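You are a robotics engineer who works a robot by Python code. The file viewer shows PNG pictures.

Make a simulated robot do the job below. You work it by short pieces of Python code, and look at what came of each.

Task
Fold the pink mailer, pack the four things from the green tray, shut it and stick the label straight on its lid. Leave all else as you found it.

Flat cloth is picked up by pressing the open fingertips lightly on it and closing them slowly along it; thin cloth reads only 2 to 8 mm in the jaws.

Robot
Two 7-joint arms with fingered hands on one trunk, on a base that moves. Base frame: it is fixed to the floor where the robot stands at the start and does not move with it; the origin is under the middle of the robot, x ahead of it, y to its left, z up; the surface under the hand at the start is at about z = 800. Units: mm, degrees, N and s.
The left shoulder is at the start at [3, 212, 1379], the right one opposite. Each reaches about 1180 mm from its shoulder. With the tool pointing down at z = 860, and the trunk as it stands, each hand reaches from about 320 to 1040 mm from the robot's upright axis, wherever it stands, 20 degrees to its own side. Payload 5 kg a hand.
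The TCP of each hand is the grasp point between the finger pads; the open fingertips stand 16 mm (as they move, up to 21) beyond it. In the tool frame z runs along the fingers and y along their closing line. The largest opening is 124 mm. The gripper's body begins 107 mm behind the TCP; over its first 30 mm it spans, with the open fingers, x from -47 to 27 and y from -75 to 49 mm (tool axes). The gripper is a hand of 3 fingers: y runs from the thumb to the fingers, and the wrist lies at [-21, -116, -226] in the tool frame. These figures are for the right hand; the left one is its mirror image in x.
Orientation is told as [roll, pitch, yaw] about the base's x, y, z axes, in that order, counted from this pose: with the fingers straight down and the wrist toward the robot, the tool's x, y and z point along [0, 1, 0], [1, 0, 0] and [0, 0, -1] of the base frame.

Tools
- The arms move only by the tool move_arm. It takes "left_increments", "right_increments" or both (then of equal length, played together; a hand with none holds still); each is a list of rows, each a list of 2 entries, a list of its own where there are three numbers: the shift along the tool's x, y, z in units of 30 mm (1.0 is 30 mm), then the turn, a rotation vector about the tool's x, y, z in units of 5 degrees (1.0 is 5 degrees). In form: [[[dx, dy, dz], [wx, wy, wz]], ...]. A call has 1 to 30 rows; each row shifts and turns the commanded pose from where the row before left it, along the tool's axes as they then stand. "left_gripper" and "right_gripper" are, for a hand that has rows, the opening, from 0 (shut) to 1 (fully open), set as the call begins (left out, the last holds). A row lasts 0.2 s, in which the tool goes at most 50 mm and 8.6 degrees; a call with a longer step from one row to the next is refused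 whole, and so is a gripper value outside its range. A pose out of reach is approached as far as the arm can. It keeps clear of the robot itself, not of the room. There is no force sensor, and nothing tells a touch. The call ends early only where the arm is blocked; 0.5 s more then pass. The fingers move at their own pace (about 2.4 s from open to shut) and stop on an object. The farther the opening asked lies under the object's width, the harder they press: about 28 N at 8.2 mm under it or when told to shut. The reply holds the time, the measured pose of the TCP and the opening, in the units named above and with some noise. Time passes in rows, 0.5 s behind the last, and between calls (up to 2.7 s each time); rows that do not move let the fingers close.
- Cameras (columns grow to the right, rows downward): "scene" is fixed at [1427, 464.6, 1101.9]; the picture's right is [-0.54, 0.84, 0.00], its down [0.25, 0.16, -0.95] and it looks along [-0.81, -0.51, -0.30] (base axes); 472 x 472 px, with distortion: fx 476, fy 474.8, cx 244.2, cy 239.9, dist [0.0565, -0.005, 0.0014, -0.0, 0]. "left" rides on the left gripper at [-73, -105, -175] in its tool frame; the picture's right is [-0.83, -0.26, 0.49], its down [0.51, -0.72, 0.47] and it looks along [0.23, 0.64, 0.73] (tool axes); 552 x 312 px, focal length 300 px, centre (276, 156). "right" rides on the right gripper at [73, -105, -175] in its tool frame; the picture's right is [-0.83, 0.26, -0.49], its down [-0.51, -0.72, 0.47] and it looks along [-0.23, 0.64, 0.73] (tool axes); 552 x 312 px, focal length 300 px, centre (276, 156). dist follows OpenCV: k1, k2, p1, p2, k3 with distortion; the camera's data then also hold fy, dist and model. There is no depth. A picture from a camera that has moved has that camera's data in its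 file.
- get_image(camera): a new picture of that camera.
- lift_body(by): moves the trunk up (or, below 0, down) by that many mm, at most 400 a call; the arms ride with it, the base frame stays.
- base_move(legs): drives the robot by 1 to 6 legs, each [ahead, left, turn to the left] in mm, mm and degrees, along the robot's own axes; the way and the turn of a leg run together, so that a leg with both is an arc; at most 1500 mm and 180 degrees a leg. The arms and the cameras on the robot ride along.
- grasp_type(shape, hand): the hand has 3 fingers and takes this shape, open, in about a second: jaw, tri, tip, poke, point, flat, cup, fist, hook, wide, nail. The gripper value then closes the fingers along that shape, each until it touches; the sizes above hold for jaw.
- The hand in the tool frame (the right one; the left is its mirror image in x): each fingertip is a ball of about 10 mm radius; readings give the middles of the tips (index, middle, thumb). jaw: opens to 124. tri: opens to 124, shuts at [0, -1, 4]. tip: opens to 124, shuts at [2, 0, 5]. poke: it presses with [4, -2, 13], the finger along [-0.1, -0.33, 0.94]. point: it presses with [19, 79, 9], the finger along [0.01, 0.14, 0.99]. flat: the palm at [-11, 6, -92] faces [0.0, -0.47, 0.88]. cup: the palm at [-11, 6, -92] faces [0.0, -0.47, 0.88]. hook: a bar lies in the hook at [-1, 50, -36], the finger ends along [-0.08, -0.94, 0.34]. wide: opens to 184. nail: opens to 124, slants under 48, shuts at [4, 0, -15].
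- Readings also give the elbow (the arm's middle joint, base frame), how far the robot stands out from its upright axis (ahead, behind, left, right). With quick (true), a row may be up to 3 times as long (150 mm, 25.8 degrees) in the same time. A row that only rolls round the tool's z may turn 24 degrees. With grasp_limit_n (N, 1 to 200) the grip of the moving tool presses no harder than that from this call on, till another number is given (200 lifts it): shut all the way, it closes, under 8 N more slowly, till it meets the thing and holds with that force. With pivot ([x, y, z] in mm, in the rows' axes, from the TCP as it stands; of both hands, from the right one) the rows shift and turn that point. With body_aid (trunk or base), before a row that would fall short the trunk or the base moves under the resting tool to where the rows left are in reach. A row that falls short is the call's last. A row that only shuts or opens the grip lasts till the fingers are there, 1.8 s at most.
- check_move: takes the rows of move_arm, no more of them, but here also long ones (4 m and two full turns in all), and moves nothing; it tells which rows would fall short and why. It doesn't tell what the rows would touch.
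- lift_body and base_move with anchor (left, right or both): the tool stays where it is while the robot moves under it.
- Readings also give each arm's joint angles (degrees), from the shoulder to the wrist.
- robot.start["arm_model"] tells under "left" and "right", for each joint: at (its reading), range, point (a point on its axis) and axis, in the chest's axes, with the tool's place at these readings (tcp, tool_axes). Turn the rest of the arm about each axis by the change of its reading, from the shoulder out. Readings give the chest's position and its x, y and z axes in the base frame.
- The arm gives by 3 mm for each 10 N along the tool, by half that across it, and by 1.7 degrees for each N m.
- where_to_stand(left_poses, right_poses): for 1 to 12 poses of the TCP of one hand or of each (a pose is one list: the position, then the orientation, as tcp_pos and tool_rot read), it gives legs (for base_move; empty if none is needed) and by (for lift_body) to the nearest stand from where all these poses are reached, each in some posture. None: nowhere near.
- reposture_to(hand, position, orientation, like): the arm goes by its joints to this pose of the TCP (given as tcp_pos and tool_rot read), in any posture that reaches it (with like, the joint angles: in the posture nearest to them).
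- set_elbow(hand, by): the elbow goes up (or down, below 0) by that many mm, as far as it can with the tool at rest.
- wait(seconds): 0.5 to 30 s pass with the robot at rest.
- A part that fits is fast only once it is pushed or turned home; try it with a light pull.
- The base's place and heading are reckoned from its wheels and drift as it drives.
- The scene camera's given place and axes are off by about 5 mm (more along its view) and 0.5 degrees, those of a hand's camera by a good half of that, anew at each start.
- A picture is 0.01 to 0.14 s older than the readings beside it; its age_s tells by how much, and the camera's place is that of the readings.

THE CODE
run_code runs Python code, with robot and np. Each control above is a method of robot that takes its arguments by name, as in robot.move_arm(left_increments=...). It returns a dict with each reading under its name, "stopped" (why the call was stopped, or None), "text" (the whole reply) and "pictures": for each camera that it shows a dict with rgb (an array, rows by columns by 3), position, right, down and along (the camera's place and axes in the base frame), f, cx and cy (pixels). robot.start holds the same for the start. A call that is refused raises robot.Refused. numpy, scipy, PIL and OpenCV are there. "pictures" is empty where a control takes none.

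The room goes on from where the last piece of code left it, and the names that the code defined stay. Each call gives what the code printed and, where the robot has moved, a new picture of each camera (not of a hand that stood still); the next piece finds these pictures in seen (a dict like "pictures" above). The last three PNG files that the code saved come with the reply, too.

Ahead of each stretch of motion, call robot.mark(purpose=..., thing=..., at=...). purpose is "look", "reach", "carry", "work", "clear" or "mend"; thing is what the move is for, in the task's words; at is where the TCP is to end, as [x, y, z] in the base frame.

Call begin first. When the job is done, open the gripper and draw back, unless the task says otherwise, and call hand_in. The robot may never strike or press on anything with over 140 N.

Request:
begin()

```text
The code runs in /workdir/runs/start0.
time: 0.0
left_tcp_pos: [652.7, 376.5, 935.1]
left_tool_rot: [0.0, 0.0, 0.0]
left_grip_width: 123.8
left_shape: jaw
left_fingertips: [[-9.6, 70.9, 4.3], [15.4, 70.9, 4.8], [-0.1, -72.4, 2.7]]
left_joint angles: [20.2, 26.0, 2.5, 107.0, 25.0, -82.9, 5.3]
left_elbow: [137.3, 426.6, 972.0]
right_tcp_pos: [684.6, -115.2, 965.6]
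right_tool_rot: [0.0, 0.0, 0.0]
right_grip_width: 123.5
right_shape: jaw
right_fingertips: [[9.0, 70.9, 3.4], [-16.2, 71.4, 5.7], [-0.4, -71.6, 2.0]]
right_joint angles: [33.6, 18.6, -26.1, 107.9, 11.8, -90.4, 29.7]
right_elbow: [238.7, -350.3, 986.0]
trunk travel left (down, up): [-563.0, 0.0]
robot x, y, heading: [-1.1, -1.1, -0.1]
stands out: [779.0, 260.0, 501.0, 434.0]
chest position: [-16.3, -1.6, 1381.1]
chest axes: [[0.9931, 0.0, -0.1172], [0.0, 1.0, 0.0], [0.1172, 0.0, 0.9931]]
at 0 s; pictures: scene, right, left
```

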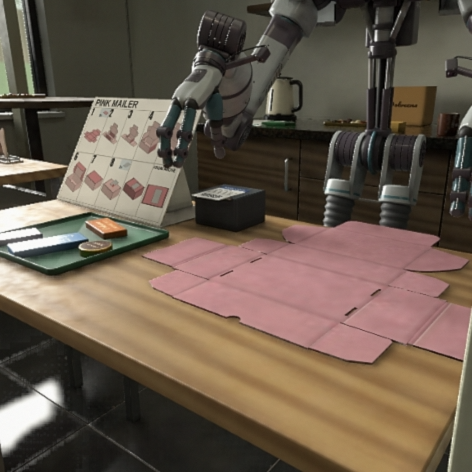

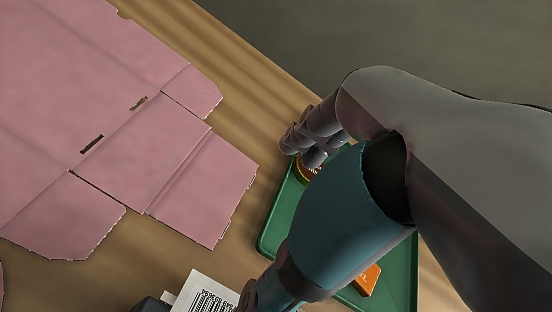

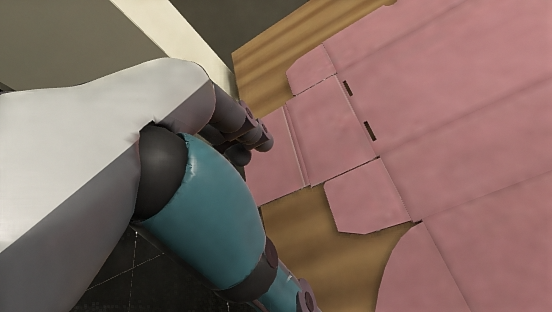

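```python
from PIL import Image
import cv2, os, json
print(robot.start.keys())
print(robot.start['arm_model'])
for k,p in robot.start['pictures'].items():
    print(k,{a:(b if a!='rgb' else b.shape) for a,b in p.items()})
def up(p,name,box=None,s=3):
    im=Image.fromarray(p['rgb'] if isinstance(p,dict) else p)
    if box: im=im.crop(box)
    im=im.resize((int(im.width*s),int(im.height*s)),Image.LANCZOS); im.save(name)
P=robot.start['pictures']
up(P['scene'],'scene.png',None,3)
up(P['scene'],'card.png',(50,85,210,235),8)
print(dir(robot)); print(os.getcwd())
```

```text
dict_keys(['stopped', 'text', 'time', 'left_tcp_pos', 'left_tool_rot', 'left_grip_width', 'left_shape', 'left_fingertips', 'left_joint angles', 'left_elbow', 'right_tcp_pos', 'right_tool_rot', 'right_grip_width', 'right_shape', 'right_fingertips', 'right_joint angles', 'right_elbow', 'trunk travel left (down, up)', 'robot x, y, heading', 'stands out', 'chest position', 'chest axes', 'pictures', 'arm_model'])
{'left': {'at': [20.17, 26.0, 2.47, 106.98, 24.97, -82.85, 5.26], 'range': [[-66.0, 170.0], [-23.0, 147.0], [-147.0, 147.0], [2.0, 144.0], [-164.0, 164.0], [-115.0, 115.0], [-172.0, 172.0]], 'point': [[20.0, 127.9, 0.0], [20.0, 211.7, 0.0], [64.5, 274.6, -121.1], [201.7, 422.8, -390.6], [335.2, 425.5, -332.0], [575.5, 398.2, -154.0], [613.5, 398.2, -193.8]], 'axis': [[0.0, -1.0, 0.0], [0.9387, 0.0, 0.3448], [-0.3099, -0.4384, 0.8437], [0.1915, -0.898, -0.3962], [-0.8002, 0.0909, -0.5927], [-0.0663, -0.9958, -0.0632], [-0.6909, 0.0001, 0.7229]], 'slides': [False, False, False, False, False, False, False], 'tcp': [716.8, 376.8, -364.5], 'tool_axes': [[0.0, 1.0, -0.0002], [0.9932, 0.0, 0.1167], [0.1167, -0.0002, -0.9932]]}, 'right': {'at': [33.62, 18.58, -26.12, 107.94, 11.8, -90.38, 29.69], 'range': [[-66.0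, 170.0], [-23.0, 147.0], [-147.0, 147.0], [2.0, 144.0], [-164.0, 164.0], [-115.0, 115.0], [-172.0, 172.0]], 'point': [[20.0, -128.0, 0.0], [20.0, -211.7, 0.0], [95.3, -257.5, -113.3], [300.7, -349.2, -363.9], [415.9, -285.5, -301.2], [603.2, -136.8, -119.5], [641.2, -136.8, -159.3]], 'axis': [[0.0, -1.0, 0.0], [-0.8327, 0.0, -0.5537], [0.5249, -0.3186, -0.7893], [0.2082, -0.8511, 0.482], [0.6236, 0.4952, 0.605], [0.3579, -0.8688, 0.3422], [0.6909, -0.0001, -0.7229]], 'slides': [False, False, False, False, False, False, False], 'tcp': [744.5, -115.5, -330.0], 'tool_axes': [[0.0002, 1.0, 0.0], [0.9932, -0.0002, 0.1167], [0.1167, 0.0, -0.9932]]}}
scene {'position': array([1427. ,  464.6, 1101.9]), 'right': array([-0.5369,  0.8437,  0.    ]), 'down': array([ 0.2522,  0.1605, -0.9543]), 'along': array([-0.8051, -0.5123, -0.2989]), 'f': 476.0, 'cx': 244.2, 'cy': 239.9, 'fy': 474.8, 'dist': array([ 0.0565, -0.005 ,  0.0014, -0.    ,  0.    ]), 'model': 'radial', 'age_s': 0.045, 'rgb': (472, 472, 3)}
right {'position': array([ 578.2,  -43.2, 1140.7]), 'right': array([ 0.2617, -0.8308,  0.4913]), 'down': array([-0.7215, -0.5065, -0.4721]), 'along': array([ 0.6411, -0.2309, -0.7319]), 'f': 299.6, 'cx': 276.0, 'cy': 156.0, 'age_s': 0.021, 'rgb': (312, 552, 3)}
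left {'position': array([ 547.8,  303.5, 1111.1]), 'right': array([-0.2629, -0.8303, -0.4914]), 'down': array([-0.7226,  0.5069, -0.47  ]), 'along': array([ 0.6393,  0.2315, -0.7333]), 'f': 299.6, 'cx': 276.0, 'cy': 156.0, 'age_s': 0.023, 'rgb': (312, 552, 3)}
['Refused', '__class__', '__delattr__', '__dict__', '__dir__', '__doc__', '__eq__', '__firstlineno__', '__format__', '__ge__', '__getattr__', '__getattribute__', '__getstate__', '__gt__', '__hash__', '__init__', '__init_subclass__', '__le__', '__lt__', '__module__', '__ne__', '__new__', '__reduce__', '__reduce_ex__', '__repr__', '__setattr__', '__sizeof__', '__static_attributes__', '__str__', '__subclasshook__', '__weakref__', '_answer', '_n', 'start']
/workdir/runs/start0
at 0 s; pictures: scene.png, card.png
```

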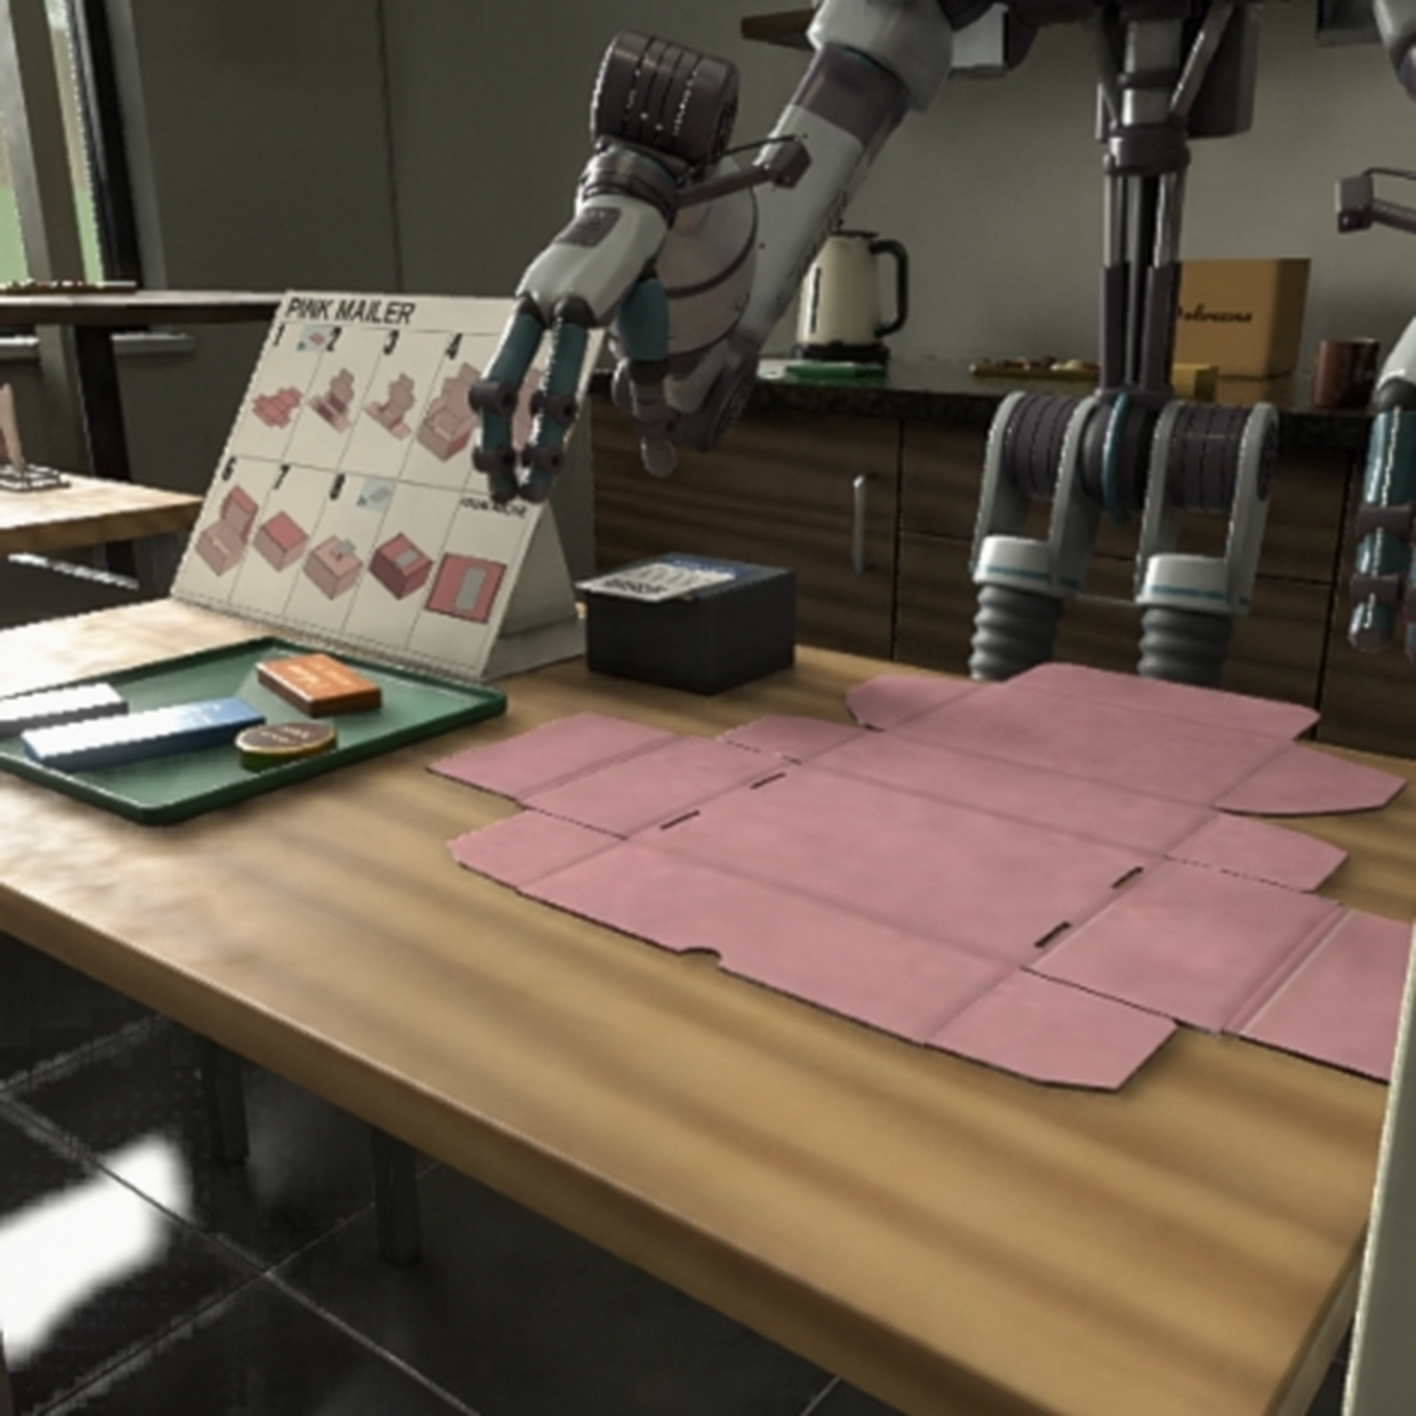

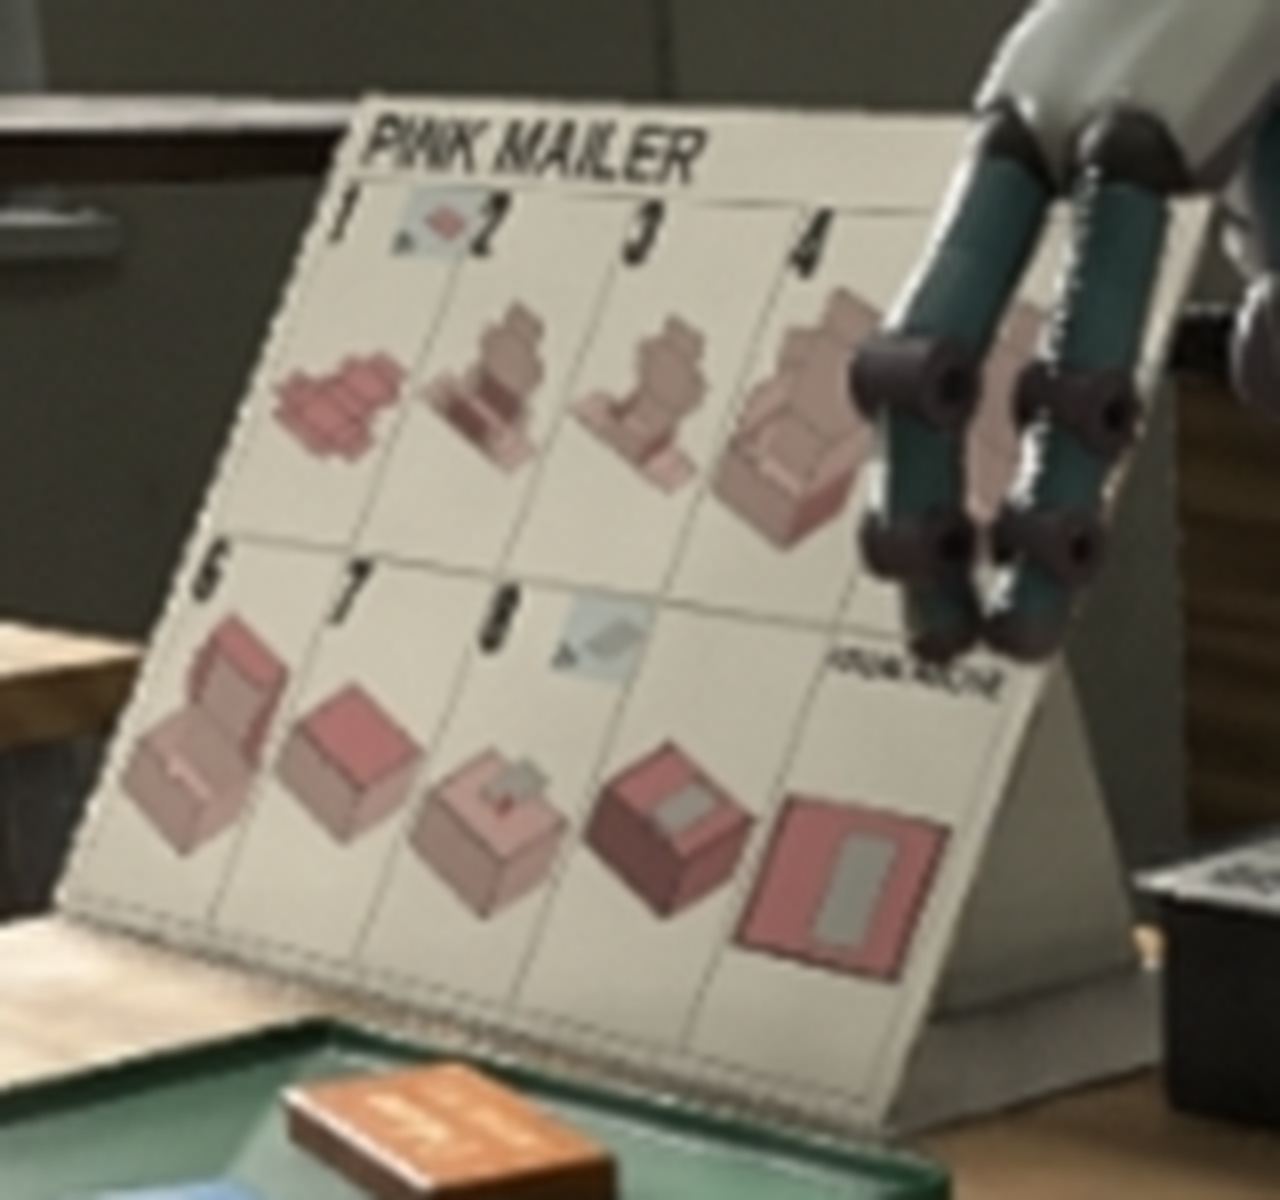

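```python
from scipy.spatial.transform import Rotation as Rot
import time
def proj(p,X):
    X=np.asarray(X,float); d=X-np.asarray(p['position'])
    x=d@np.asarray(p['right']); y=d@np.asarray(p['down']); z=d@np.asarray(p['along'])
    z=np.where(z<1e-3,1e-3,z)
    a=x/z;b=y/z
    if 'dist' in p:
        k1,k2,p1,p2,k3=p['dist']; r2=np.minimum(a*a+b*b,3.0); f=1+k1*r2+k2*r2**2+k3*r2**3
        a,b=a*f+2*p1*a*b+p2*(r2+2*a*a), b*f+p1*(r2+2*b*b)+2*p2*a*b
    return np.stack([p['f']*a+p['cx'],p.get('fy',p['f'])*b+p['cy']],-1)
def ray(p,uv):
    a=(uv[0]-p['cx'])/p['f']; b=(uv[1]-p['cy'])/p.get('fy',p['f'])
    if 'dist' in p:
        K=np.eye(3); r=cv2.undistortPoints(np.array([[[a,b]]],float),K,np.array(p['dist'],float))[0,0]; a,b=r
    d=a*np.asarray(p['right'])+b*np.asarray(p['down'])+np.asarray(p['along'])
    return d/np.linalg.norm(d)
def onz(p,uv,z):
    d=ray(p,uv); o=np.asarray(p['position']); return o+d*(z-o[2])/d[2]
def tri(obs):
    A=np.zeros((3,3));b=np.zeros(3)
    for p,uv in obs:
        d=ray(p,uv);M=np.eye(3)-np.outer(d,d);A+=M;b+=M@np.asarray(p['position'])
    X=np.linalg.solve(A,b)
    return X,[float(np.linalg.norm(proj(p,X)-np.array(uv))) for p,uv in obs]
def ortho(p,z,x0,x1,y0,y1,s=1.5,name=None,grid=50):
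    # picture: up = +x, left = +y
    H=int((x1-x0)*s);W=int((y1-y0)*s)
    xs=x1-(np.arange(H)+.5)/s; ys=y1-(np.arange(W)+.5)/s
    X=np.stack([np.repeat(xs[:,None],W,1),np.repeat(ys[None],H,0),np.full((H,W),z)],-1)
    uv=proj(p,X).astype(np.float32)
    im=cv2.remap(p['rgb'],uv[...,0],uv[...,1],cv2.INTER_CUBIC)
    if grid:
        ov=im.copy()
        for x in range(int(np.ceil(x0/grid)*grid),int(x1)+1,grid):
            r=int((x1-x)*s); cv2.line(ov,(0,r),(W,r),(0,255,255),1)
        for y in range(int(np.ceil(y0/grid)*grid),int(y1)+1,grid):
            c=int((y1-y)*s); cv2.line(ov,(c,0),(c,H),(0,255,255),1)
        im=cv2.addWeighted(ov,.25,im,.75,0)
        for x in range(int(np.ceil(x0/grid)*grid),int(x1)+1,grid):
            r=int((x1-x)*s); cv2.putText(im,str(x),(2,r-2),0,.4,(255,255,0),1)
        for y in range(int(np.ceil(y0/grid)*grid),int(y1)+1,grid):
            c=int((y1-y)*s); cv2.putText(im,str(y),(c+2,12),0,.4,(255,255,0),1)
    if name: Image.fromarray(im).save(name)
    return im
def avg(cam,n=6):
    ps=[robot.get_image(camera=cam)['pictures'][cam] for i in range(n)]
    p=dict(ps[0]); p['rgb']=np.clip(np.mean([q['rgb'].astype(float) for q in ps],0)+.5,0,255).astype(np.uint8)
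    for k in ['position','right','down','along']: p[k]=np.mean([q[k] for q in ps],0)
    return p
r=robot.get_image(camera='scene'); print(r['text'])
S0=avg('scene');L0=avg('left');R0=avg('right')
ortho(S0,802,350,1150,-600,600,1.2,'o_s.png')
ortho(L0,802,350,1150,-600,600,1.2,'o_l.png')
ortho(R0,802,350,1150,-600,600,1.2,'o_r.png')
```

```text
taken
at 0 s; pictures: o_s.png, o_l.png, o_r.png
```

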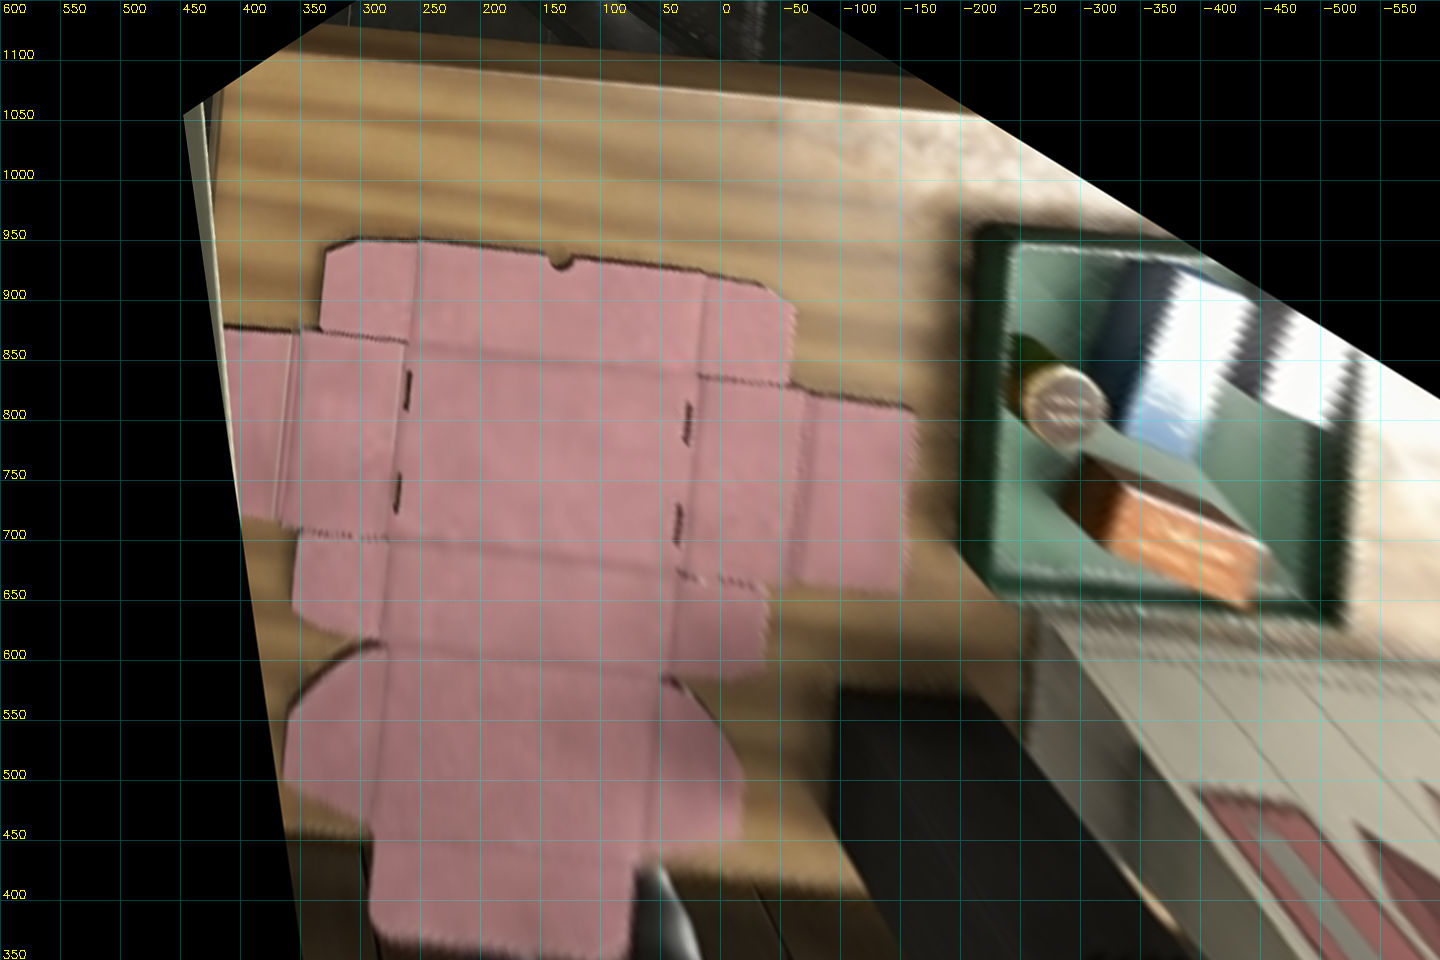

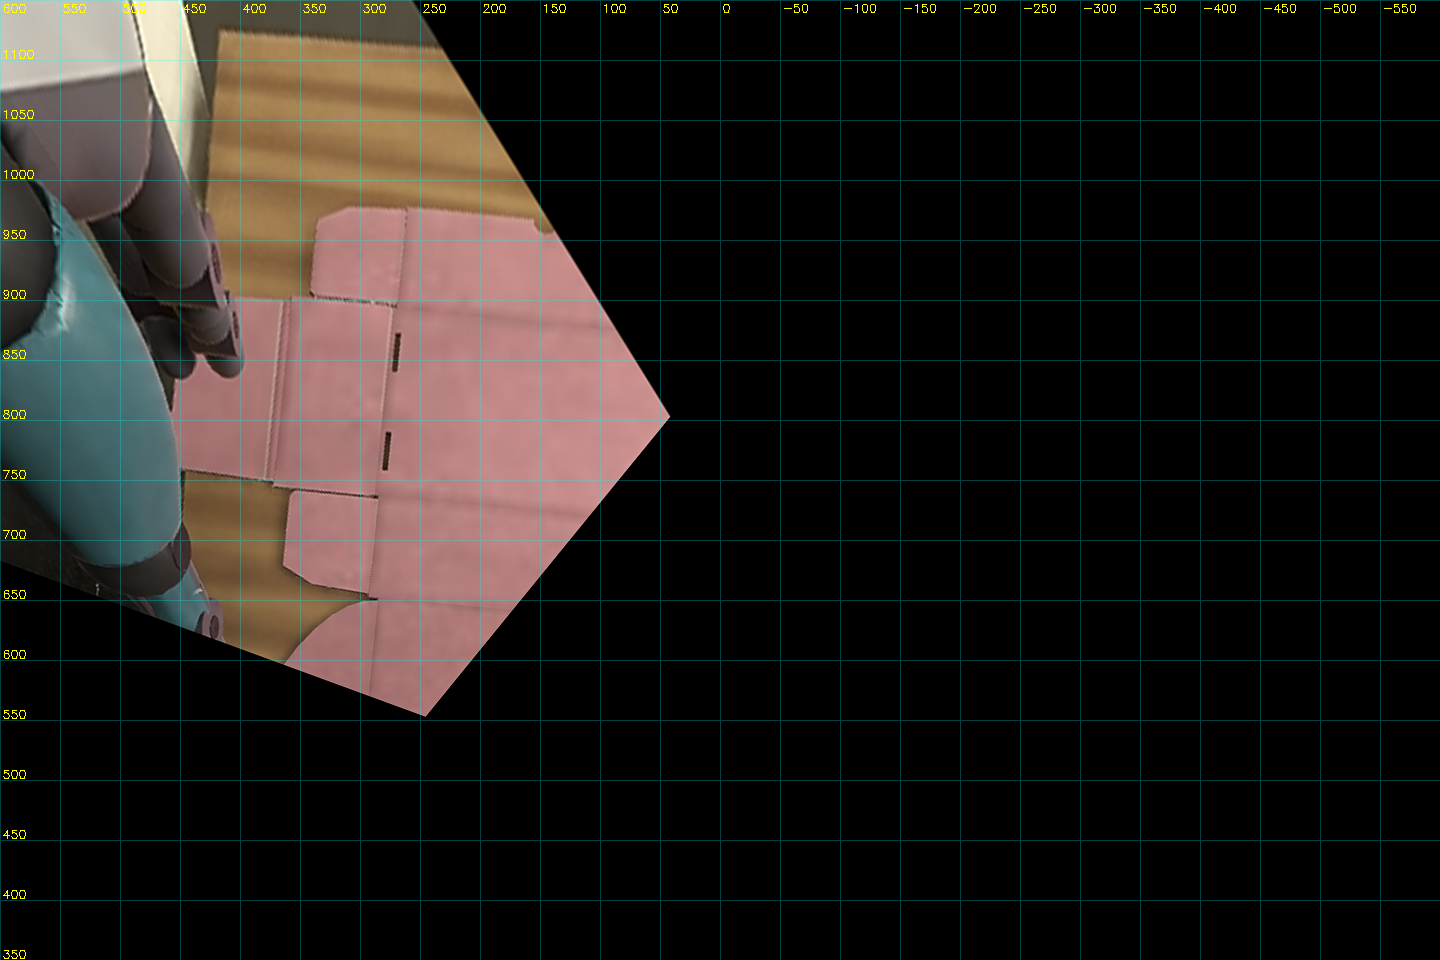

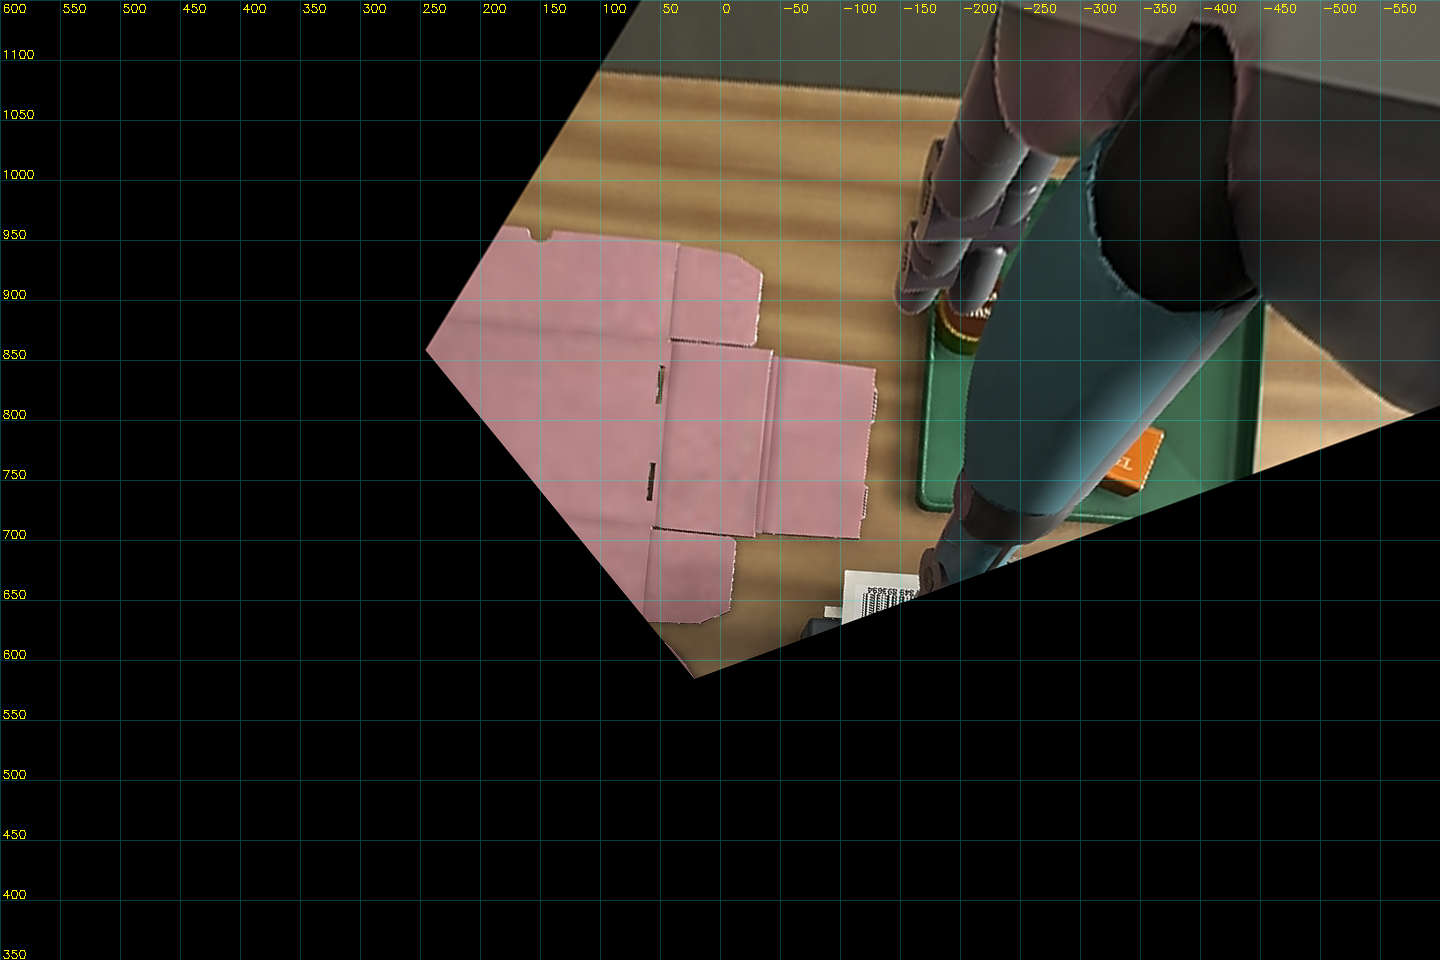

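```python
def zoom(p,name,box,s=4,step=20):
    rgb=p['rgb'] if isinstance(p,dict) else p
    x0,y0,x1,y1=box
    im=np.array(Image.fromarray(rgb).crop(box).resize((int((x1-x0)*s),int((y1-y0)*s)),Image.BICUBIC))
    if step:
        for u in range(int(np.ceil(x0/step)*step),x1,step):
            c=int((u-x0+.5)*s); cv2.line(im,(c,0),(c,8),(255,255,0),1); cv2.putText(im,str(u),(c+2,18),0,.4,(255,255,0),1)
        for v in range(int(np.ceil(y0/step)*step),y1,step):
            c=int((v-y0+.5)*s); cv2.line(im,(0,c),(8,c),(255,255,0),1); cv2.putText(im,str(v),(10,c+4),0,.4,(255,255,0),1)
    Image.fromarray(im).save(name)
zoom(S0,'a.png',(130,170,472,380),4)
zoom(L0,'b.png',(220,0,552,312),4)
zoom(R0,'c.png',(0,0,332,312),4)
```

```text
at 0 s; pictures: a.png, b.png, c.png
```

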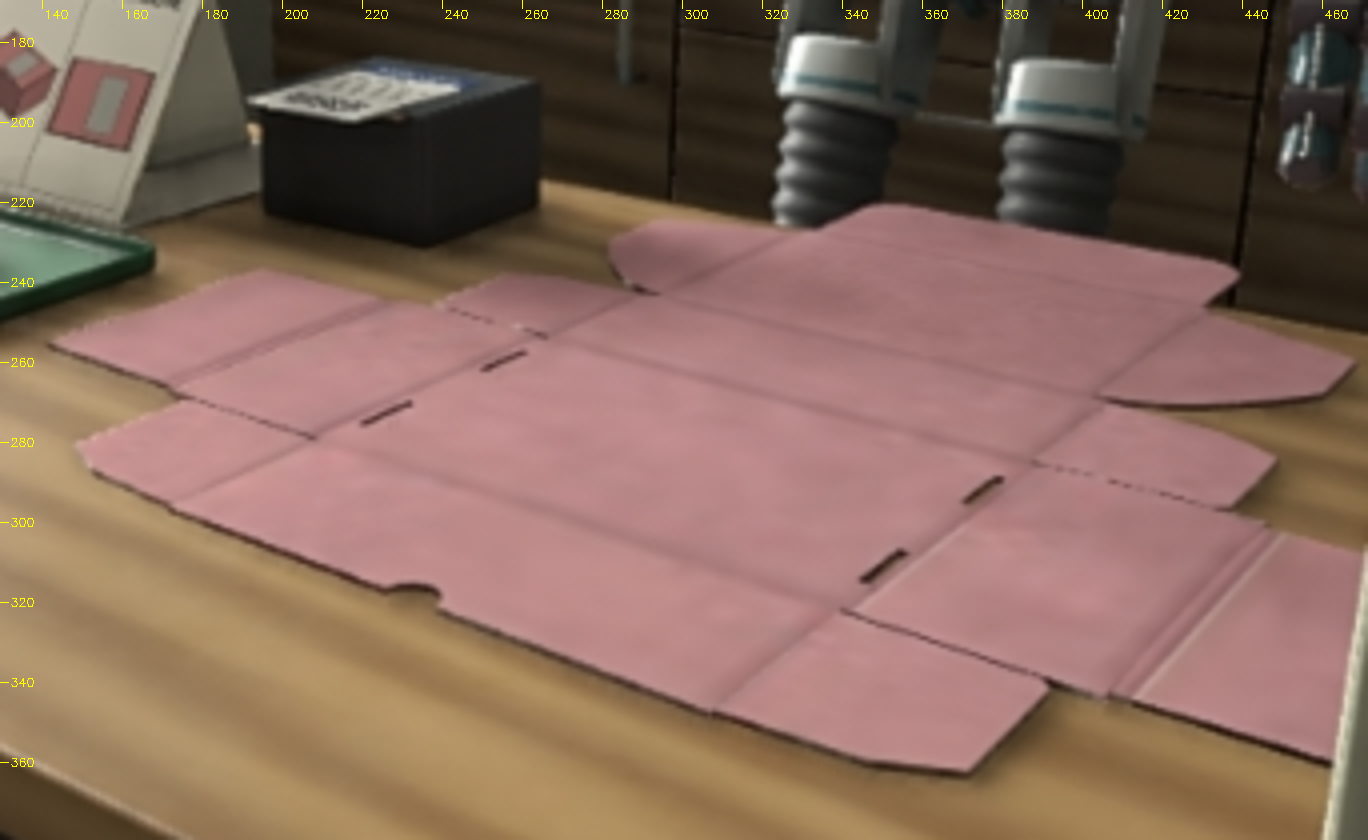

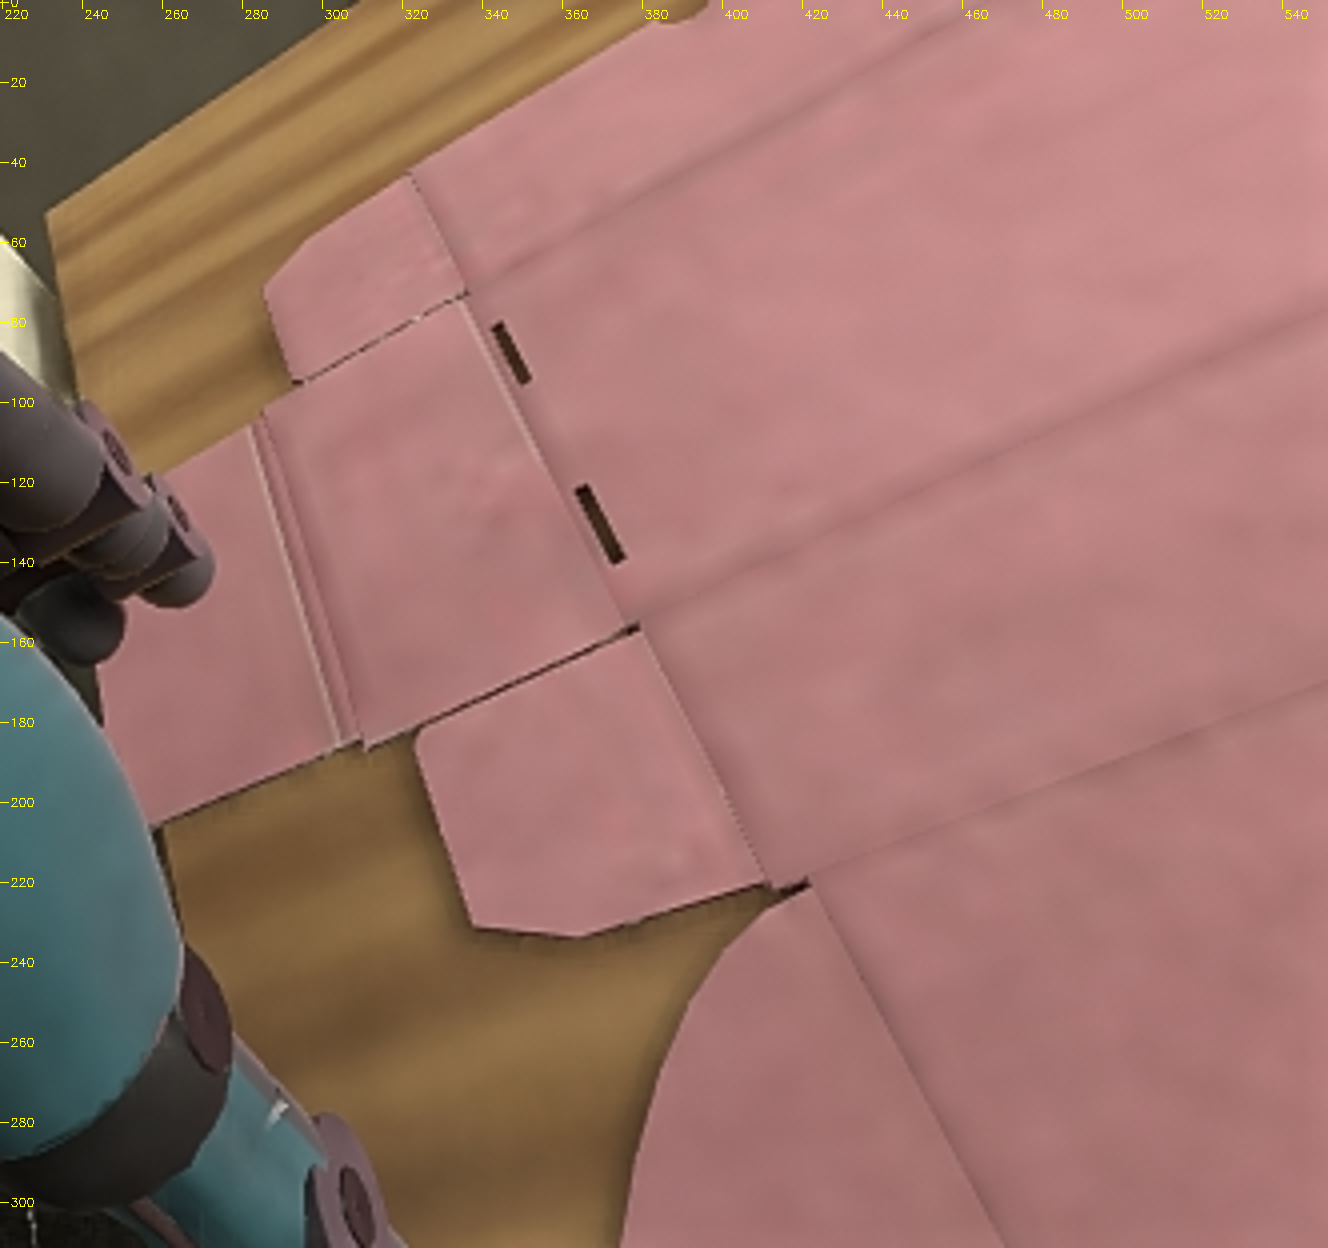

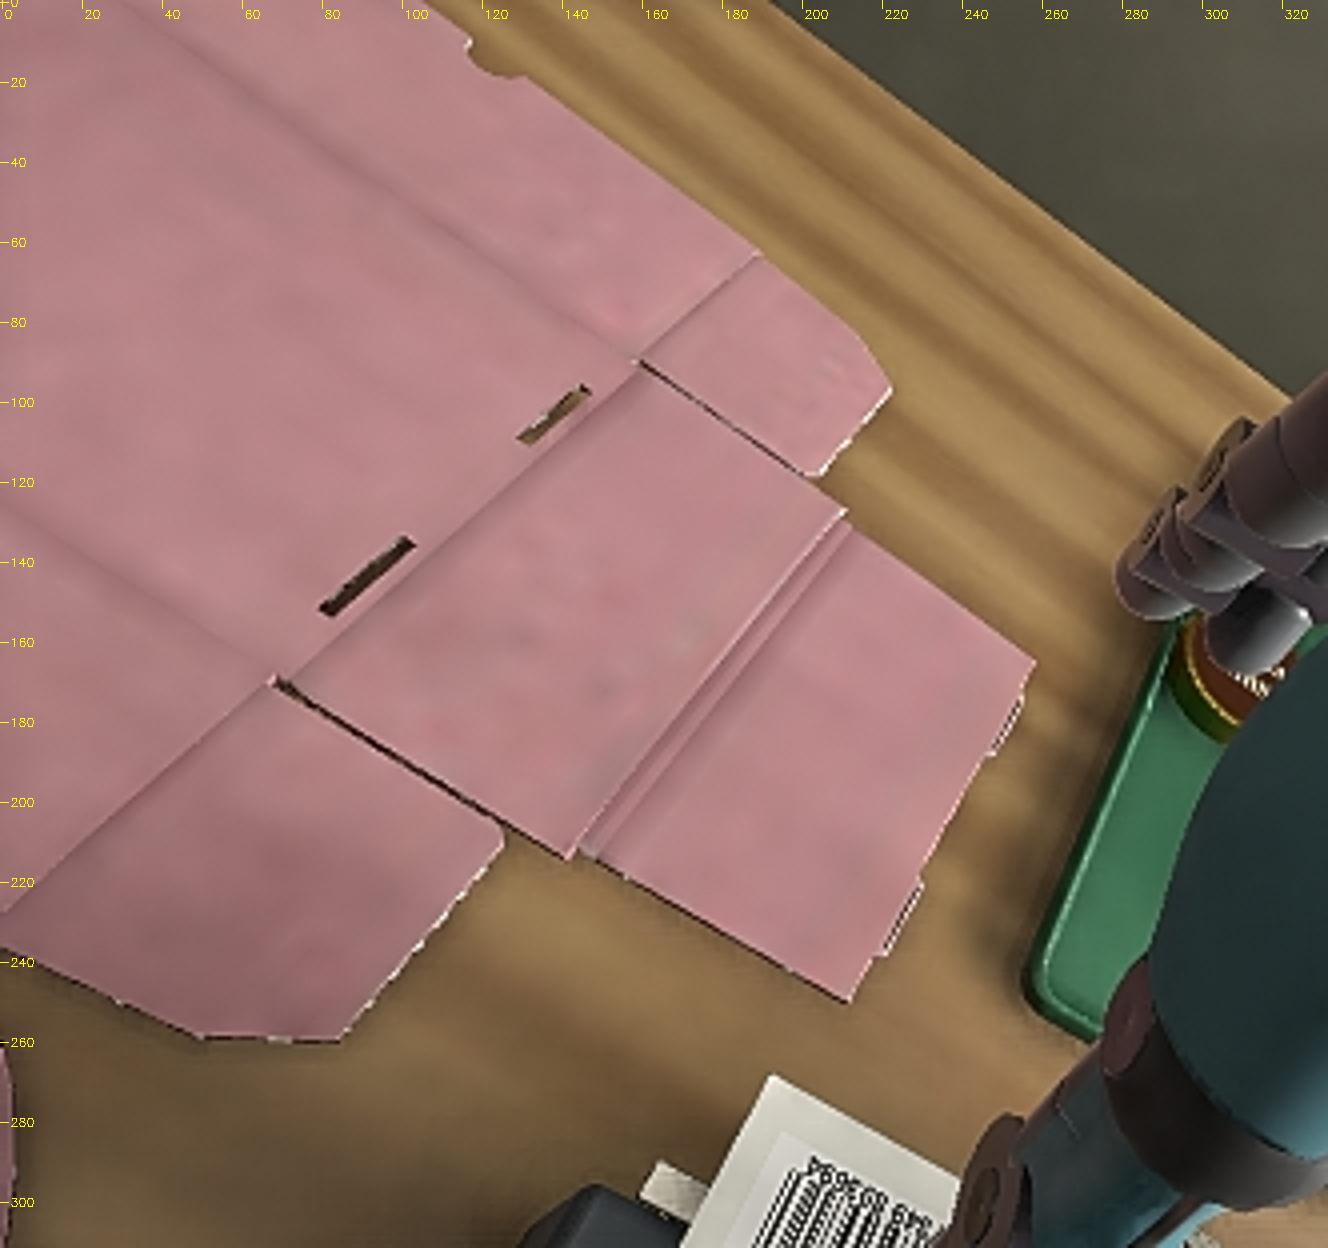

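```python
from scipy.optimize import least_squares
np.set_printoptions(precision=1,suppress=True,linewidth=160)
def zp(uv,off,s=4): return np.array(uv)/s+np.array(off)-.5
sc=dict(sLF=(884,566),sLR=(983,490),sRF=(386,413),sRR=(504,361),cLF=(843,609),cLR=(1035,463),cRF=(318,438),cRR=(548,337),fL=(711,712),fR=(175,511),nL=(438,609),nR=(385,590),
 eLF1=(1048,687),eLF2=(970,771),eLF3=(867,763),eLR1=(1231,507),eLR2=(1277,460),oLF=(1106,697),oLR=(1265,522),iRF=(49,345),iRR=(263,270),oRF=(175,393),eRF2=(77,447),eRF3=(93,470),eRR1=(437,306),eRR2=(497,274),hL=(1099,397))
lf=dict(sLF=(511,353),sLR=(600,523),cLF=(467,293),cLR=(638,627),fL=(411,173),nL=(655,20),eLF1=(293,380),eLF2=(263,288),eLF3=(305,240),eLR1=(415,742),eLR2=(474,926),oLF=(263,412),oLR=(365,751),hL=(808,882))
rt=dict(sRF=(554,414),sRR=(367,576),cRF=(638,361),cRR=(274,680),fR=(758,252),nL=(471,38),nR=(525,76),eRF2=(891,388),eRF3=(858,333),eRR1=(505,840),eRR2=(342,1039),oRF=(846,511),iRF=(1035,661),iRR=(848,1001))
obs={k:[] for k in sc}
for k,v in sc.items(): obs[k].append((0,zp(v,(130,170))))
for k,v in lf.items(): obs[k].append((1,zp(v,(220,0))))
for k,v in rt.items(): obs[k].append((2,zp(v,(0,0))))
cams=[S0,L0,R0]
X0={}
for k,o in obs.items():
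    X,e=tri([(cams[i],uv) for i,uv in o]); X0[k]=X; print(k,X,np.array(e))
def corr(p,c):
    q=dict(p); A=np.array([p['right'],p['down'],p['along']]).T
    A2=A@Rot.from_rotvec(np.radians(c[3:])).as_matrix()
    q['position']=np.array(p['position'])+A@c[:3]; q['right'],q['down'],q['along']=A2.T; return q
keys=list(obs)
flat=[k for k in keys if k[0] in 'sc']
def res(v):
    cs=v[:18].reshape(3,6); Xs=v[19:].reshape(-1,3); r=[]
    cc=[corr(cams[i],cs[i]) for i in range(3)]
    for k,X in zip(keys,Xs):
        for i,uv in obs[k]: r+=list((proj(cc[i],X)-uv)/.6)
        if k in flat: r.append((X[2]-v[18])/.3)
    r+=list(cs[0]/[4,4,7,.4,.4,.4])+list(cs[1]/[2,2,2,.25,.25,.25])+list(cs[2]/[2,2,2,.25,.25,.25])
    return np.array(r)
v0=np.r_[np.zeros(18),812,np.concatenate([X0[k] for k in keys])]
so=least_squares(res,v0); print(so.cost); v=so.x
print(np.round(v[:18].reshape(3,6),2).tolist(),v[18])
for k,X in zip(keys,v[19:].reshape(-1,3)): print(k,X)
CS=v[:18].reshape(3,6); PT=dict(zip(keys,v[19:].reshape(-1,3)))
```

```text
sLF [846.2 269.2 812.7] [1.3 1.3]
sLR [765.9 277.3 813.6] [0.9 1.1]
sRF [821.4  45.6 814. ] [1.1 1.5]
sRR [742.2  53.4 814.7] [0.4 0.7]
cLF [883.7 269.4 812.6] [1.4 1.3]
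cLR [728.8 285.2 813.5] [0.5 0.7]
cRF [858.1  37.6 813.6] [1.  1.3]
cRR [705.   53.3 815.1] [0.2 0.6]
fL [963.7 259.9 810.7] [1.5 1.1]
fR [938.3  31.9 810.8] [1.2 1.2]
nL [953.6 157.2 810.6] [1.8 1.9 1.8]
nR [949.3 132.8 810.8] [1. 1.]
eLF1 [896.2 338.8 811.9] [1.1 0.8]
eLF2 [954.2 333.4 811.5] [0.7 0.5]
eLF3 [965.7 308.7 811.3] [1.4 1. ]
eLR1 [731.2 355.7 813.5] [0.2 0.2]
eLR2 [674.2 361.5 813.2] [0.3 0.3]
oLF [891.2 354.4 811.2] [1.1 0.8]
oLR [737.2 369.5 813.2] [0.7 0.7]
iRF [ 835.8 -128.7  814.1] [1.7 2.2]
iRR [ 697.7 -114.6  817.1] [1.3 2.4]
oRF [849.1 -45.  813.1] [0.8 0.9]
eRF2 [914.9 -37.  812.1] [2.  2.1]
eRF3 [929.5 -15.5 812.6] [1.8 1.8]
eRR1 [694.7 -14.  815.5] [0.  0.1]
eRR2 [639.5 -11.5 817.7] [0.9 2.4]
hL [646.4 286.4 814.9] [0.2 0.4]
11.841166461885253
[[1.2, 1.29, 1.91, -0.36, -0.06, -0.29], [0.27, 0.4, 0.36, 0.03, 0.08, 0.17], [0.79, -0.54, -0.4, 0.11, 0.05, 0.01]] 809.3440587311386
sLF [847.8 269.5 809.3]
sLR [767.6 277.6 809.4]
sRF [826.   48.2 809.4]
sRR [746.2  55.7 809.4]
cLF [885.3 269.7 809.3]
cLR [730.2 285.4 809.3]
cRF [862.9  40.1 809.4]
cRR [708.8  55.  809.4]
fL [965.  260.2 807.6]
fR [943.   34.5 807.3]
nL [955.9 157.9 808.1]
nR [954.3 136.  808.1]
eLF1 [898.  339.2 809. ]
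eLF2 [955.8 334.  808.8]
eLF3 [967.2 309.  808.5]
eLR1 [732.8 356.2 809.8]
eLR2 [675.3 362.2 809.3]
oLF [893.  354.9 808.3]
oLR [738.8 370.1 809.7]
iRF [ 839.5 -128.   808.7]
iRR [ 700.3 -114.6  810. ]
oRF [853.5 -43.6 808.4]
eRF2 [919.2 -35.1 807.9]
eRF3 [933.9 -13.3 808.8]
eRR1 [698.2 -13.3 809.3]
eRR2 [641.1  -9.8 810.8]
hL [647.3 286.1 810.1]
at 0 s; pictures: none, as the robot has not moved
```

```python
S0=avg('scene',16)
cS,cL,cR=corr(S0,CS[0]),corr(L0,CS[1]),corr(R0,CS[2])
src=np.float32([zp((363,95),(50,85),8),zp((1228,125),(50,85),8),zp((885,1130),(50,85),8),zp((52,908),(50,85),8)])
dst=np.float32([[0,0],[1400,0],[1400,900],[0,900]])
Image.fromarray(cv2.warpPerspective(S0['rgb'],cv2.getPerspectiveTransform(src,dst),(1400,900),flags=cv2.INTER_LANCZOS4)).save('card.png')
class Fr:
    def __init__(s,c,yaw): s.c=np.array(c,float); s.yaw=yaw; s.R=Rot.from_euler('z',yaw,degrees=True).as_matrix()
    def w(s,p): return np.asarray(p,float)@s.R.T+s.c
    def l(s,p): return (np.asarray(p,float)-s.c)@s.R
B=Fr([796.8,162.5,809.3],-5.7)
def inB(p,F=None):
    F=F or B
    q=dict(p); q['position']=F.l(p['position'])
    for k in ['right','down','along']: q[k]=np.asarray(p[k])@F.R
    return q
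for k,X in PT.items(): print(k,B.l(X))
a=ortho(inB(cS),0,-450,300,-450,350,1.6,'o_s.png')
b=ortho(inB(cL),0,-450,300,-450,350,1.6); c=ortho(inB(cR),0,-450,300,-450,350,1.6)
b[:,560:]=c[:,560:]; Image.fromarray(b).save('o_l.png')
```

```text
sLF [ 40.1 111.6   0. ]
sLR [-40.5 111.6   0.1]
sRF [  40.4 -110.9    0.1]
sRR [ -39.7 -111.3    0.1]
cLF [ 77.4 115.4   0. ]
cLR [-78.5 115.7   0. ]
cRF [  77.9 -115.2    0.1]
cRR [ -76.9 -115.8    0.1]
fL [157.7 113.9  -1.7]
fR [ 158.2 -112.9   -2. ]
nL [158.7  11.2  -1.2]
nR [159.3 -10.7  -1.2]
eLF1 [ 83.2 185.9  -0.3]
eLF2 [141.2 186.5  -0.5]
eLF3 [155.  162.7  -0.8]
eLR1 [-82.9 186.4   0.5]
eLR2 [-140.7  186.6   -0. ]
oLF [ 76.6 201.   -1. ]
oLR [-78.3 200.8   0.4]
iRF [  71.3 -284.9   -0.6]
iRR [ -68.5 -285.3    0.7]
oRF [  76.9 -199.5   -0.9]
eRF2 [ 141.5 -184.5   -1.4]
eRF3 [ 153.9 -161.4   -0.5]
eRR1 [ -80.6 -184.7   -0. ]
eRR2 [-137.8 -186.9    1.5]
hL [-161.1  108.1    0.8]
at 0 s; pictures: card.png, o_s.png, o_l.png
```

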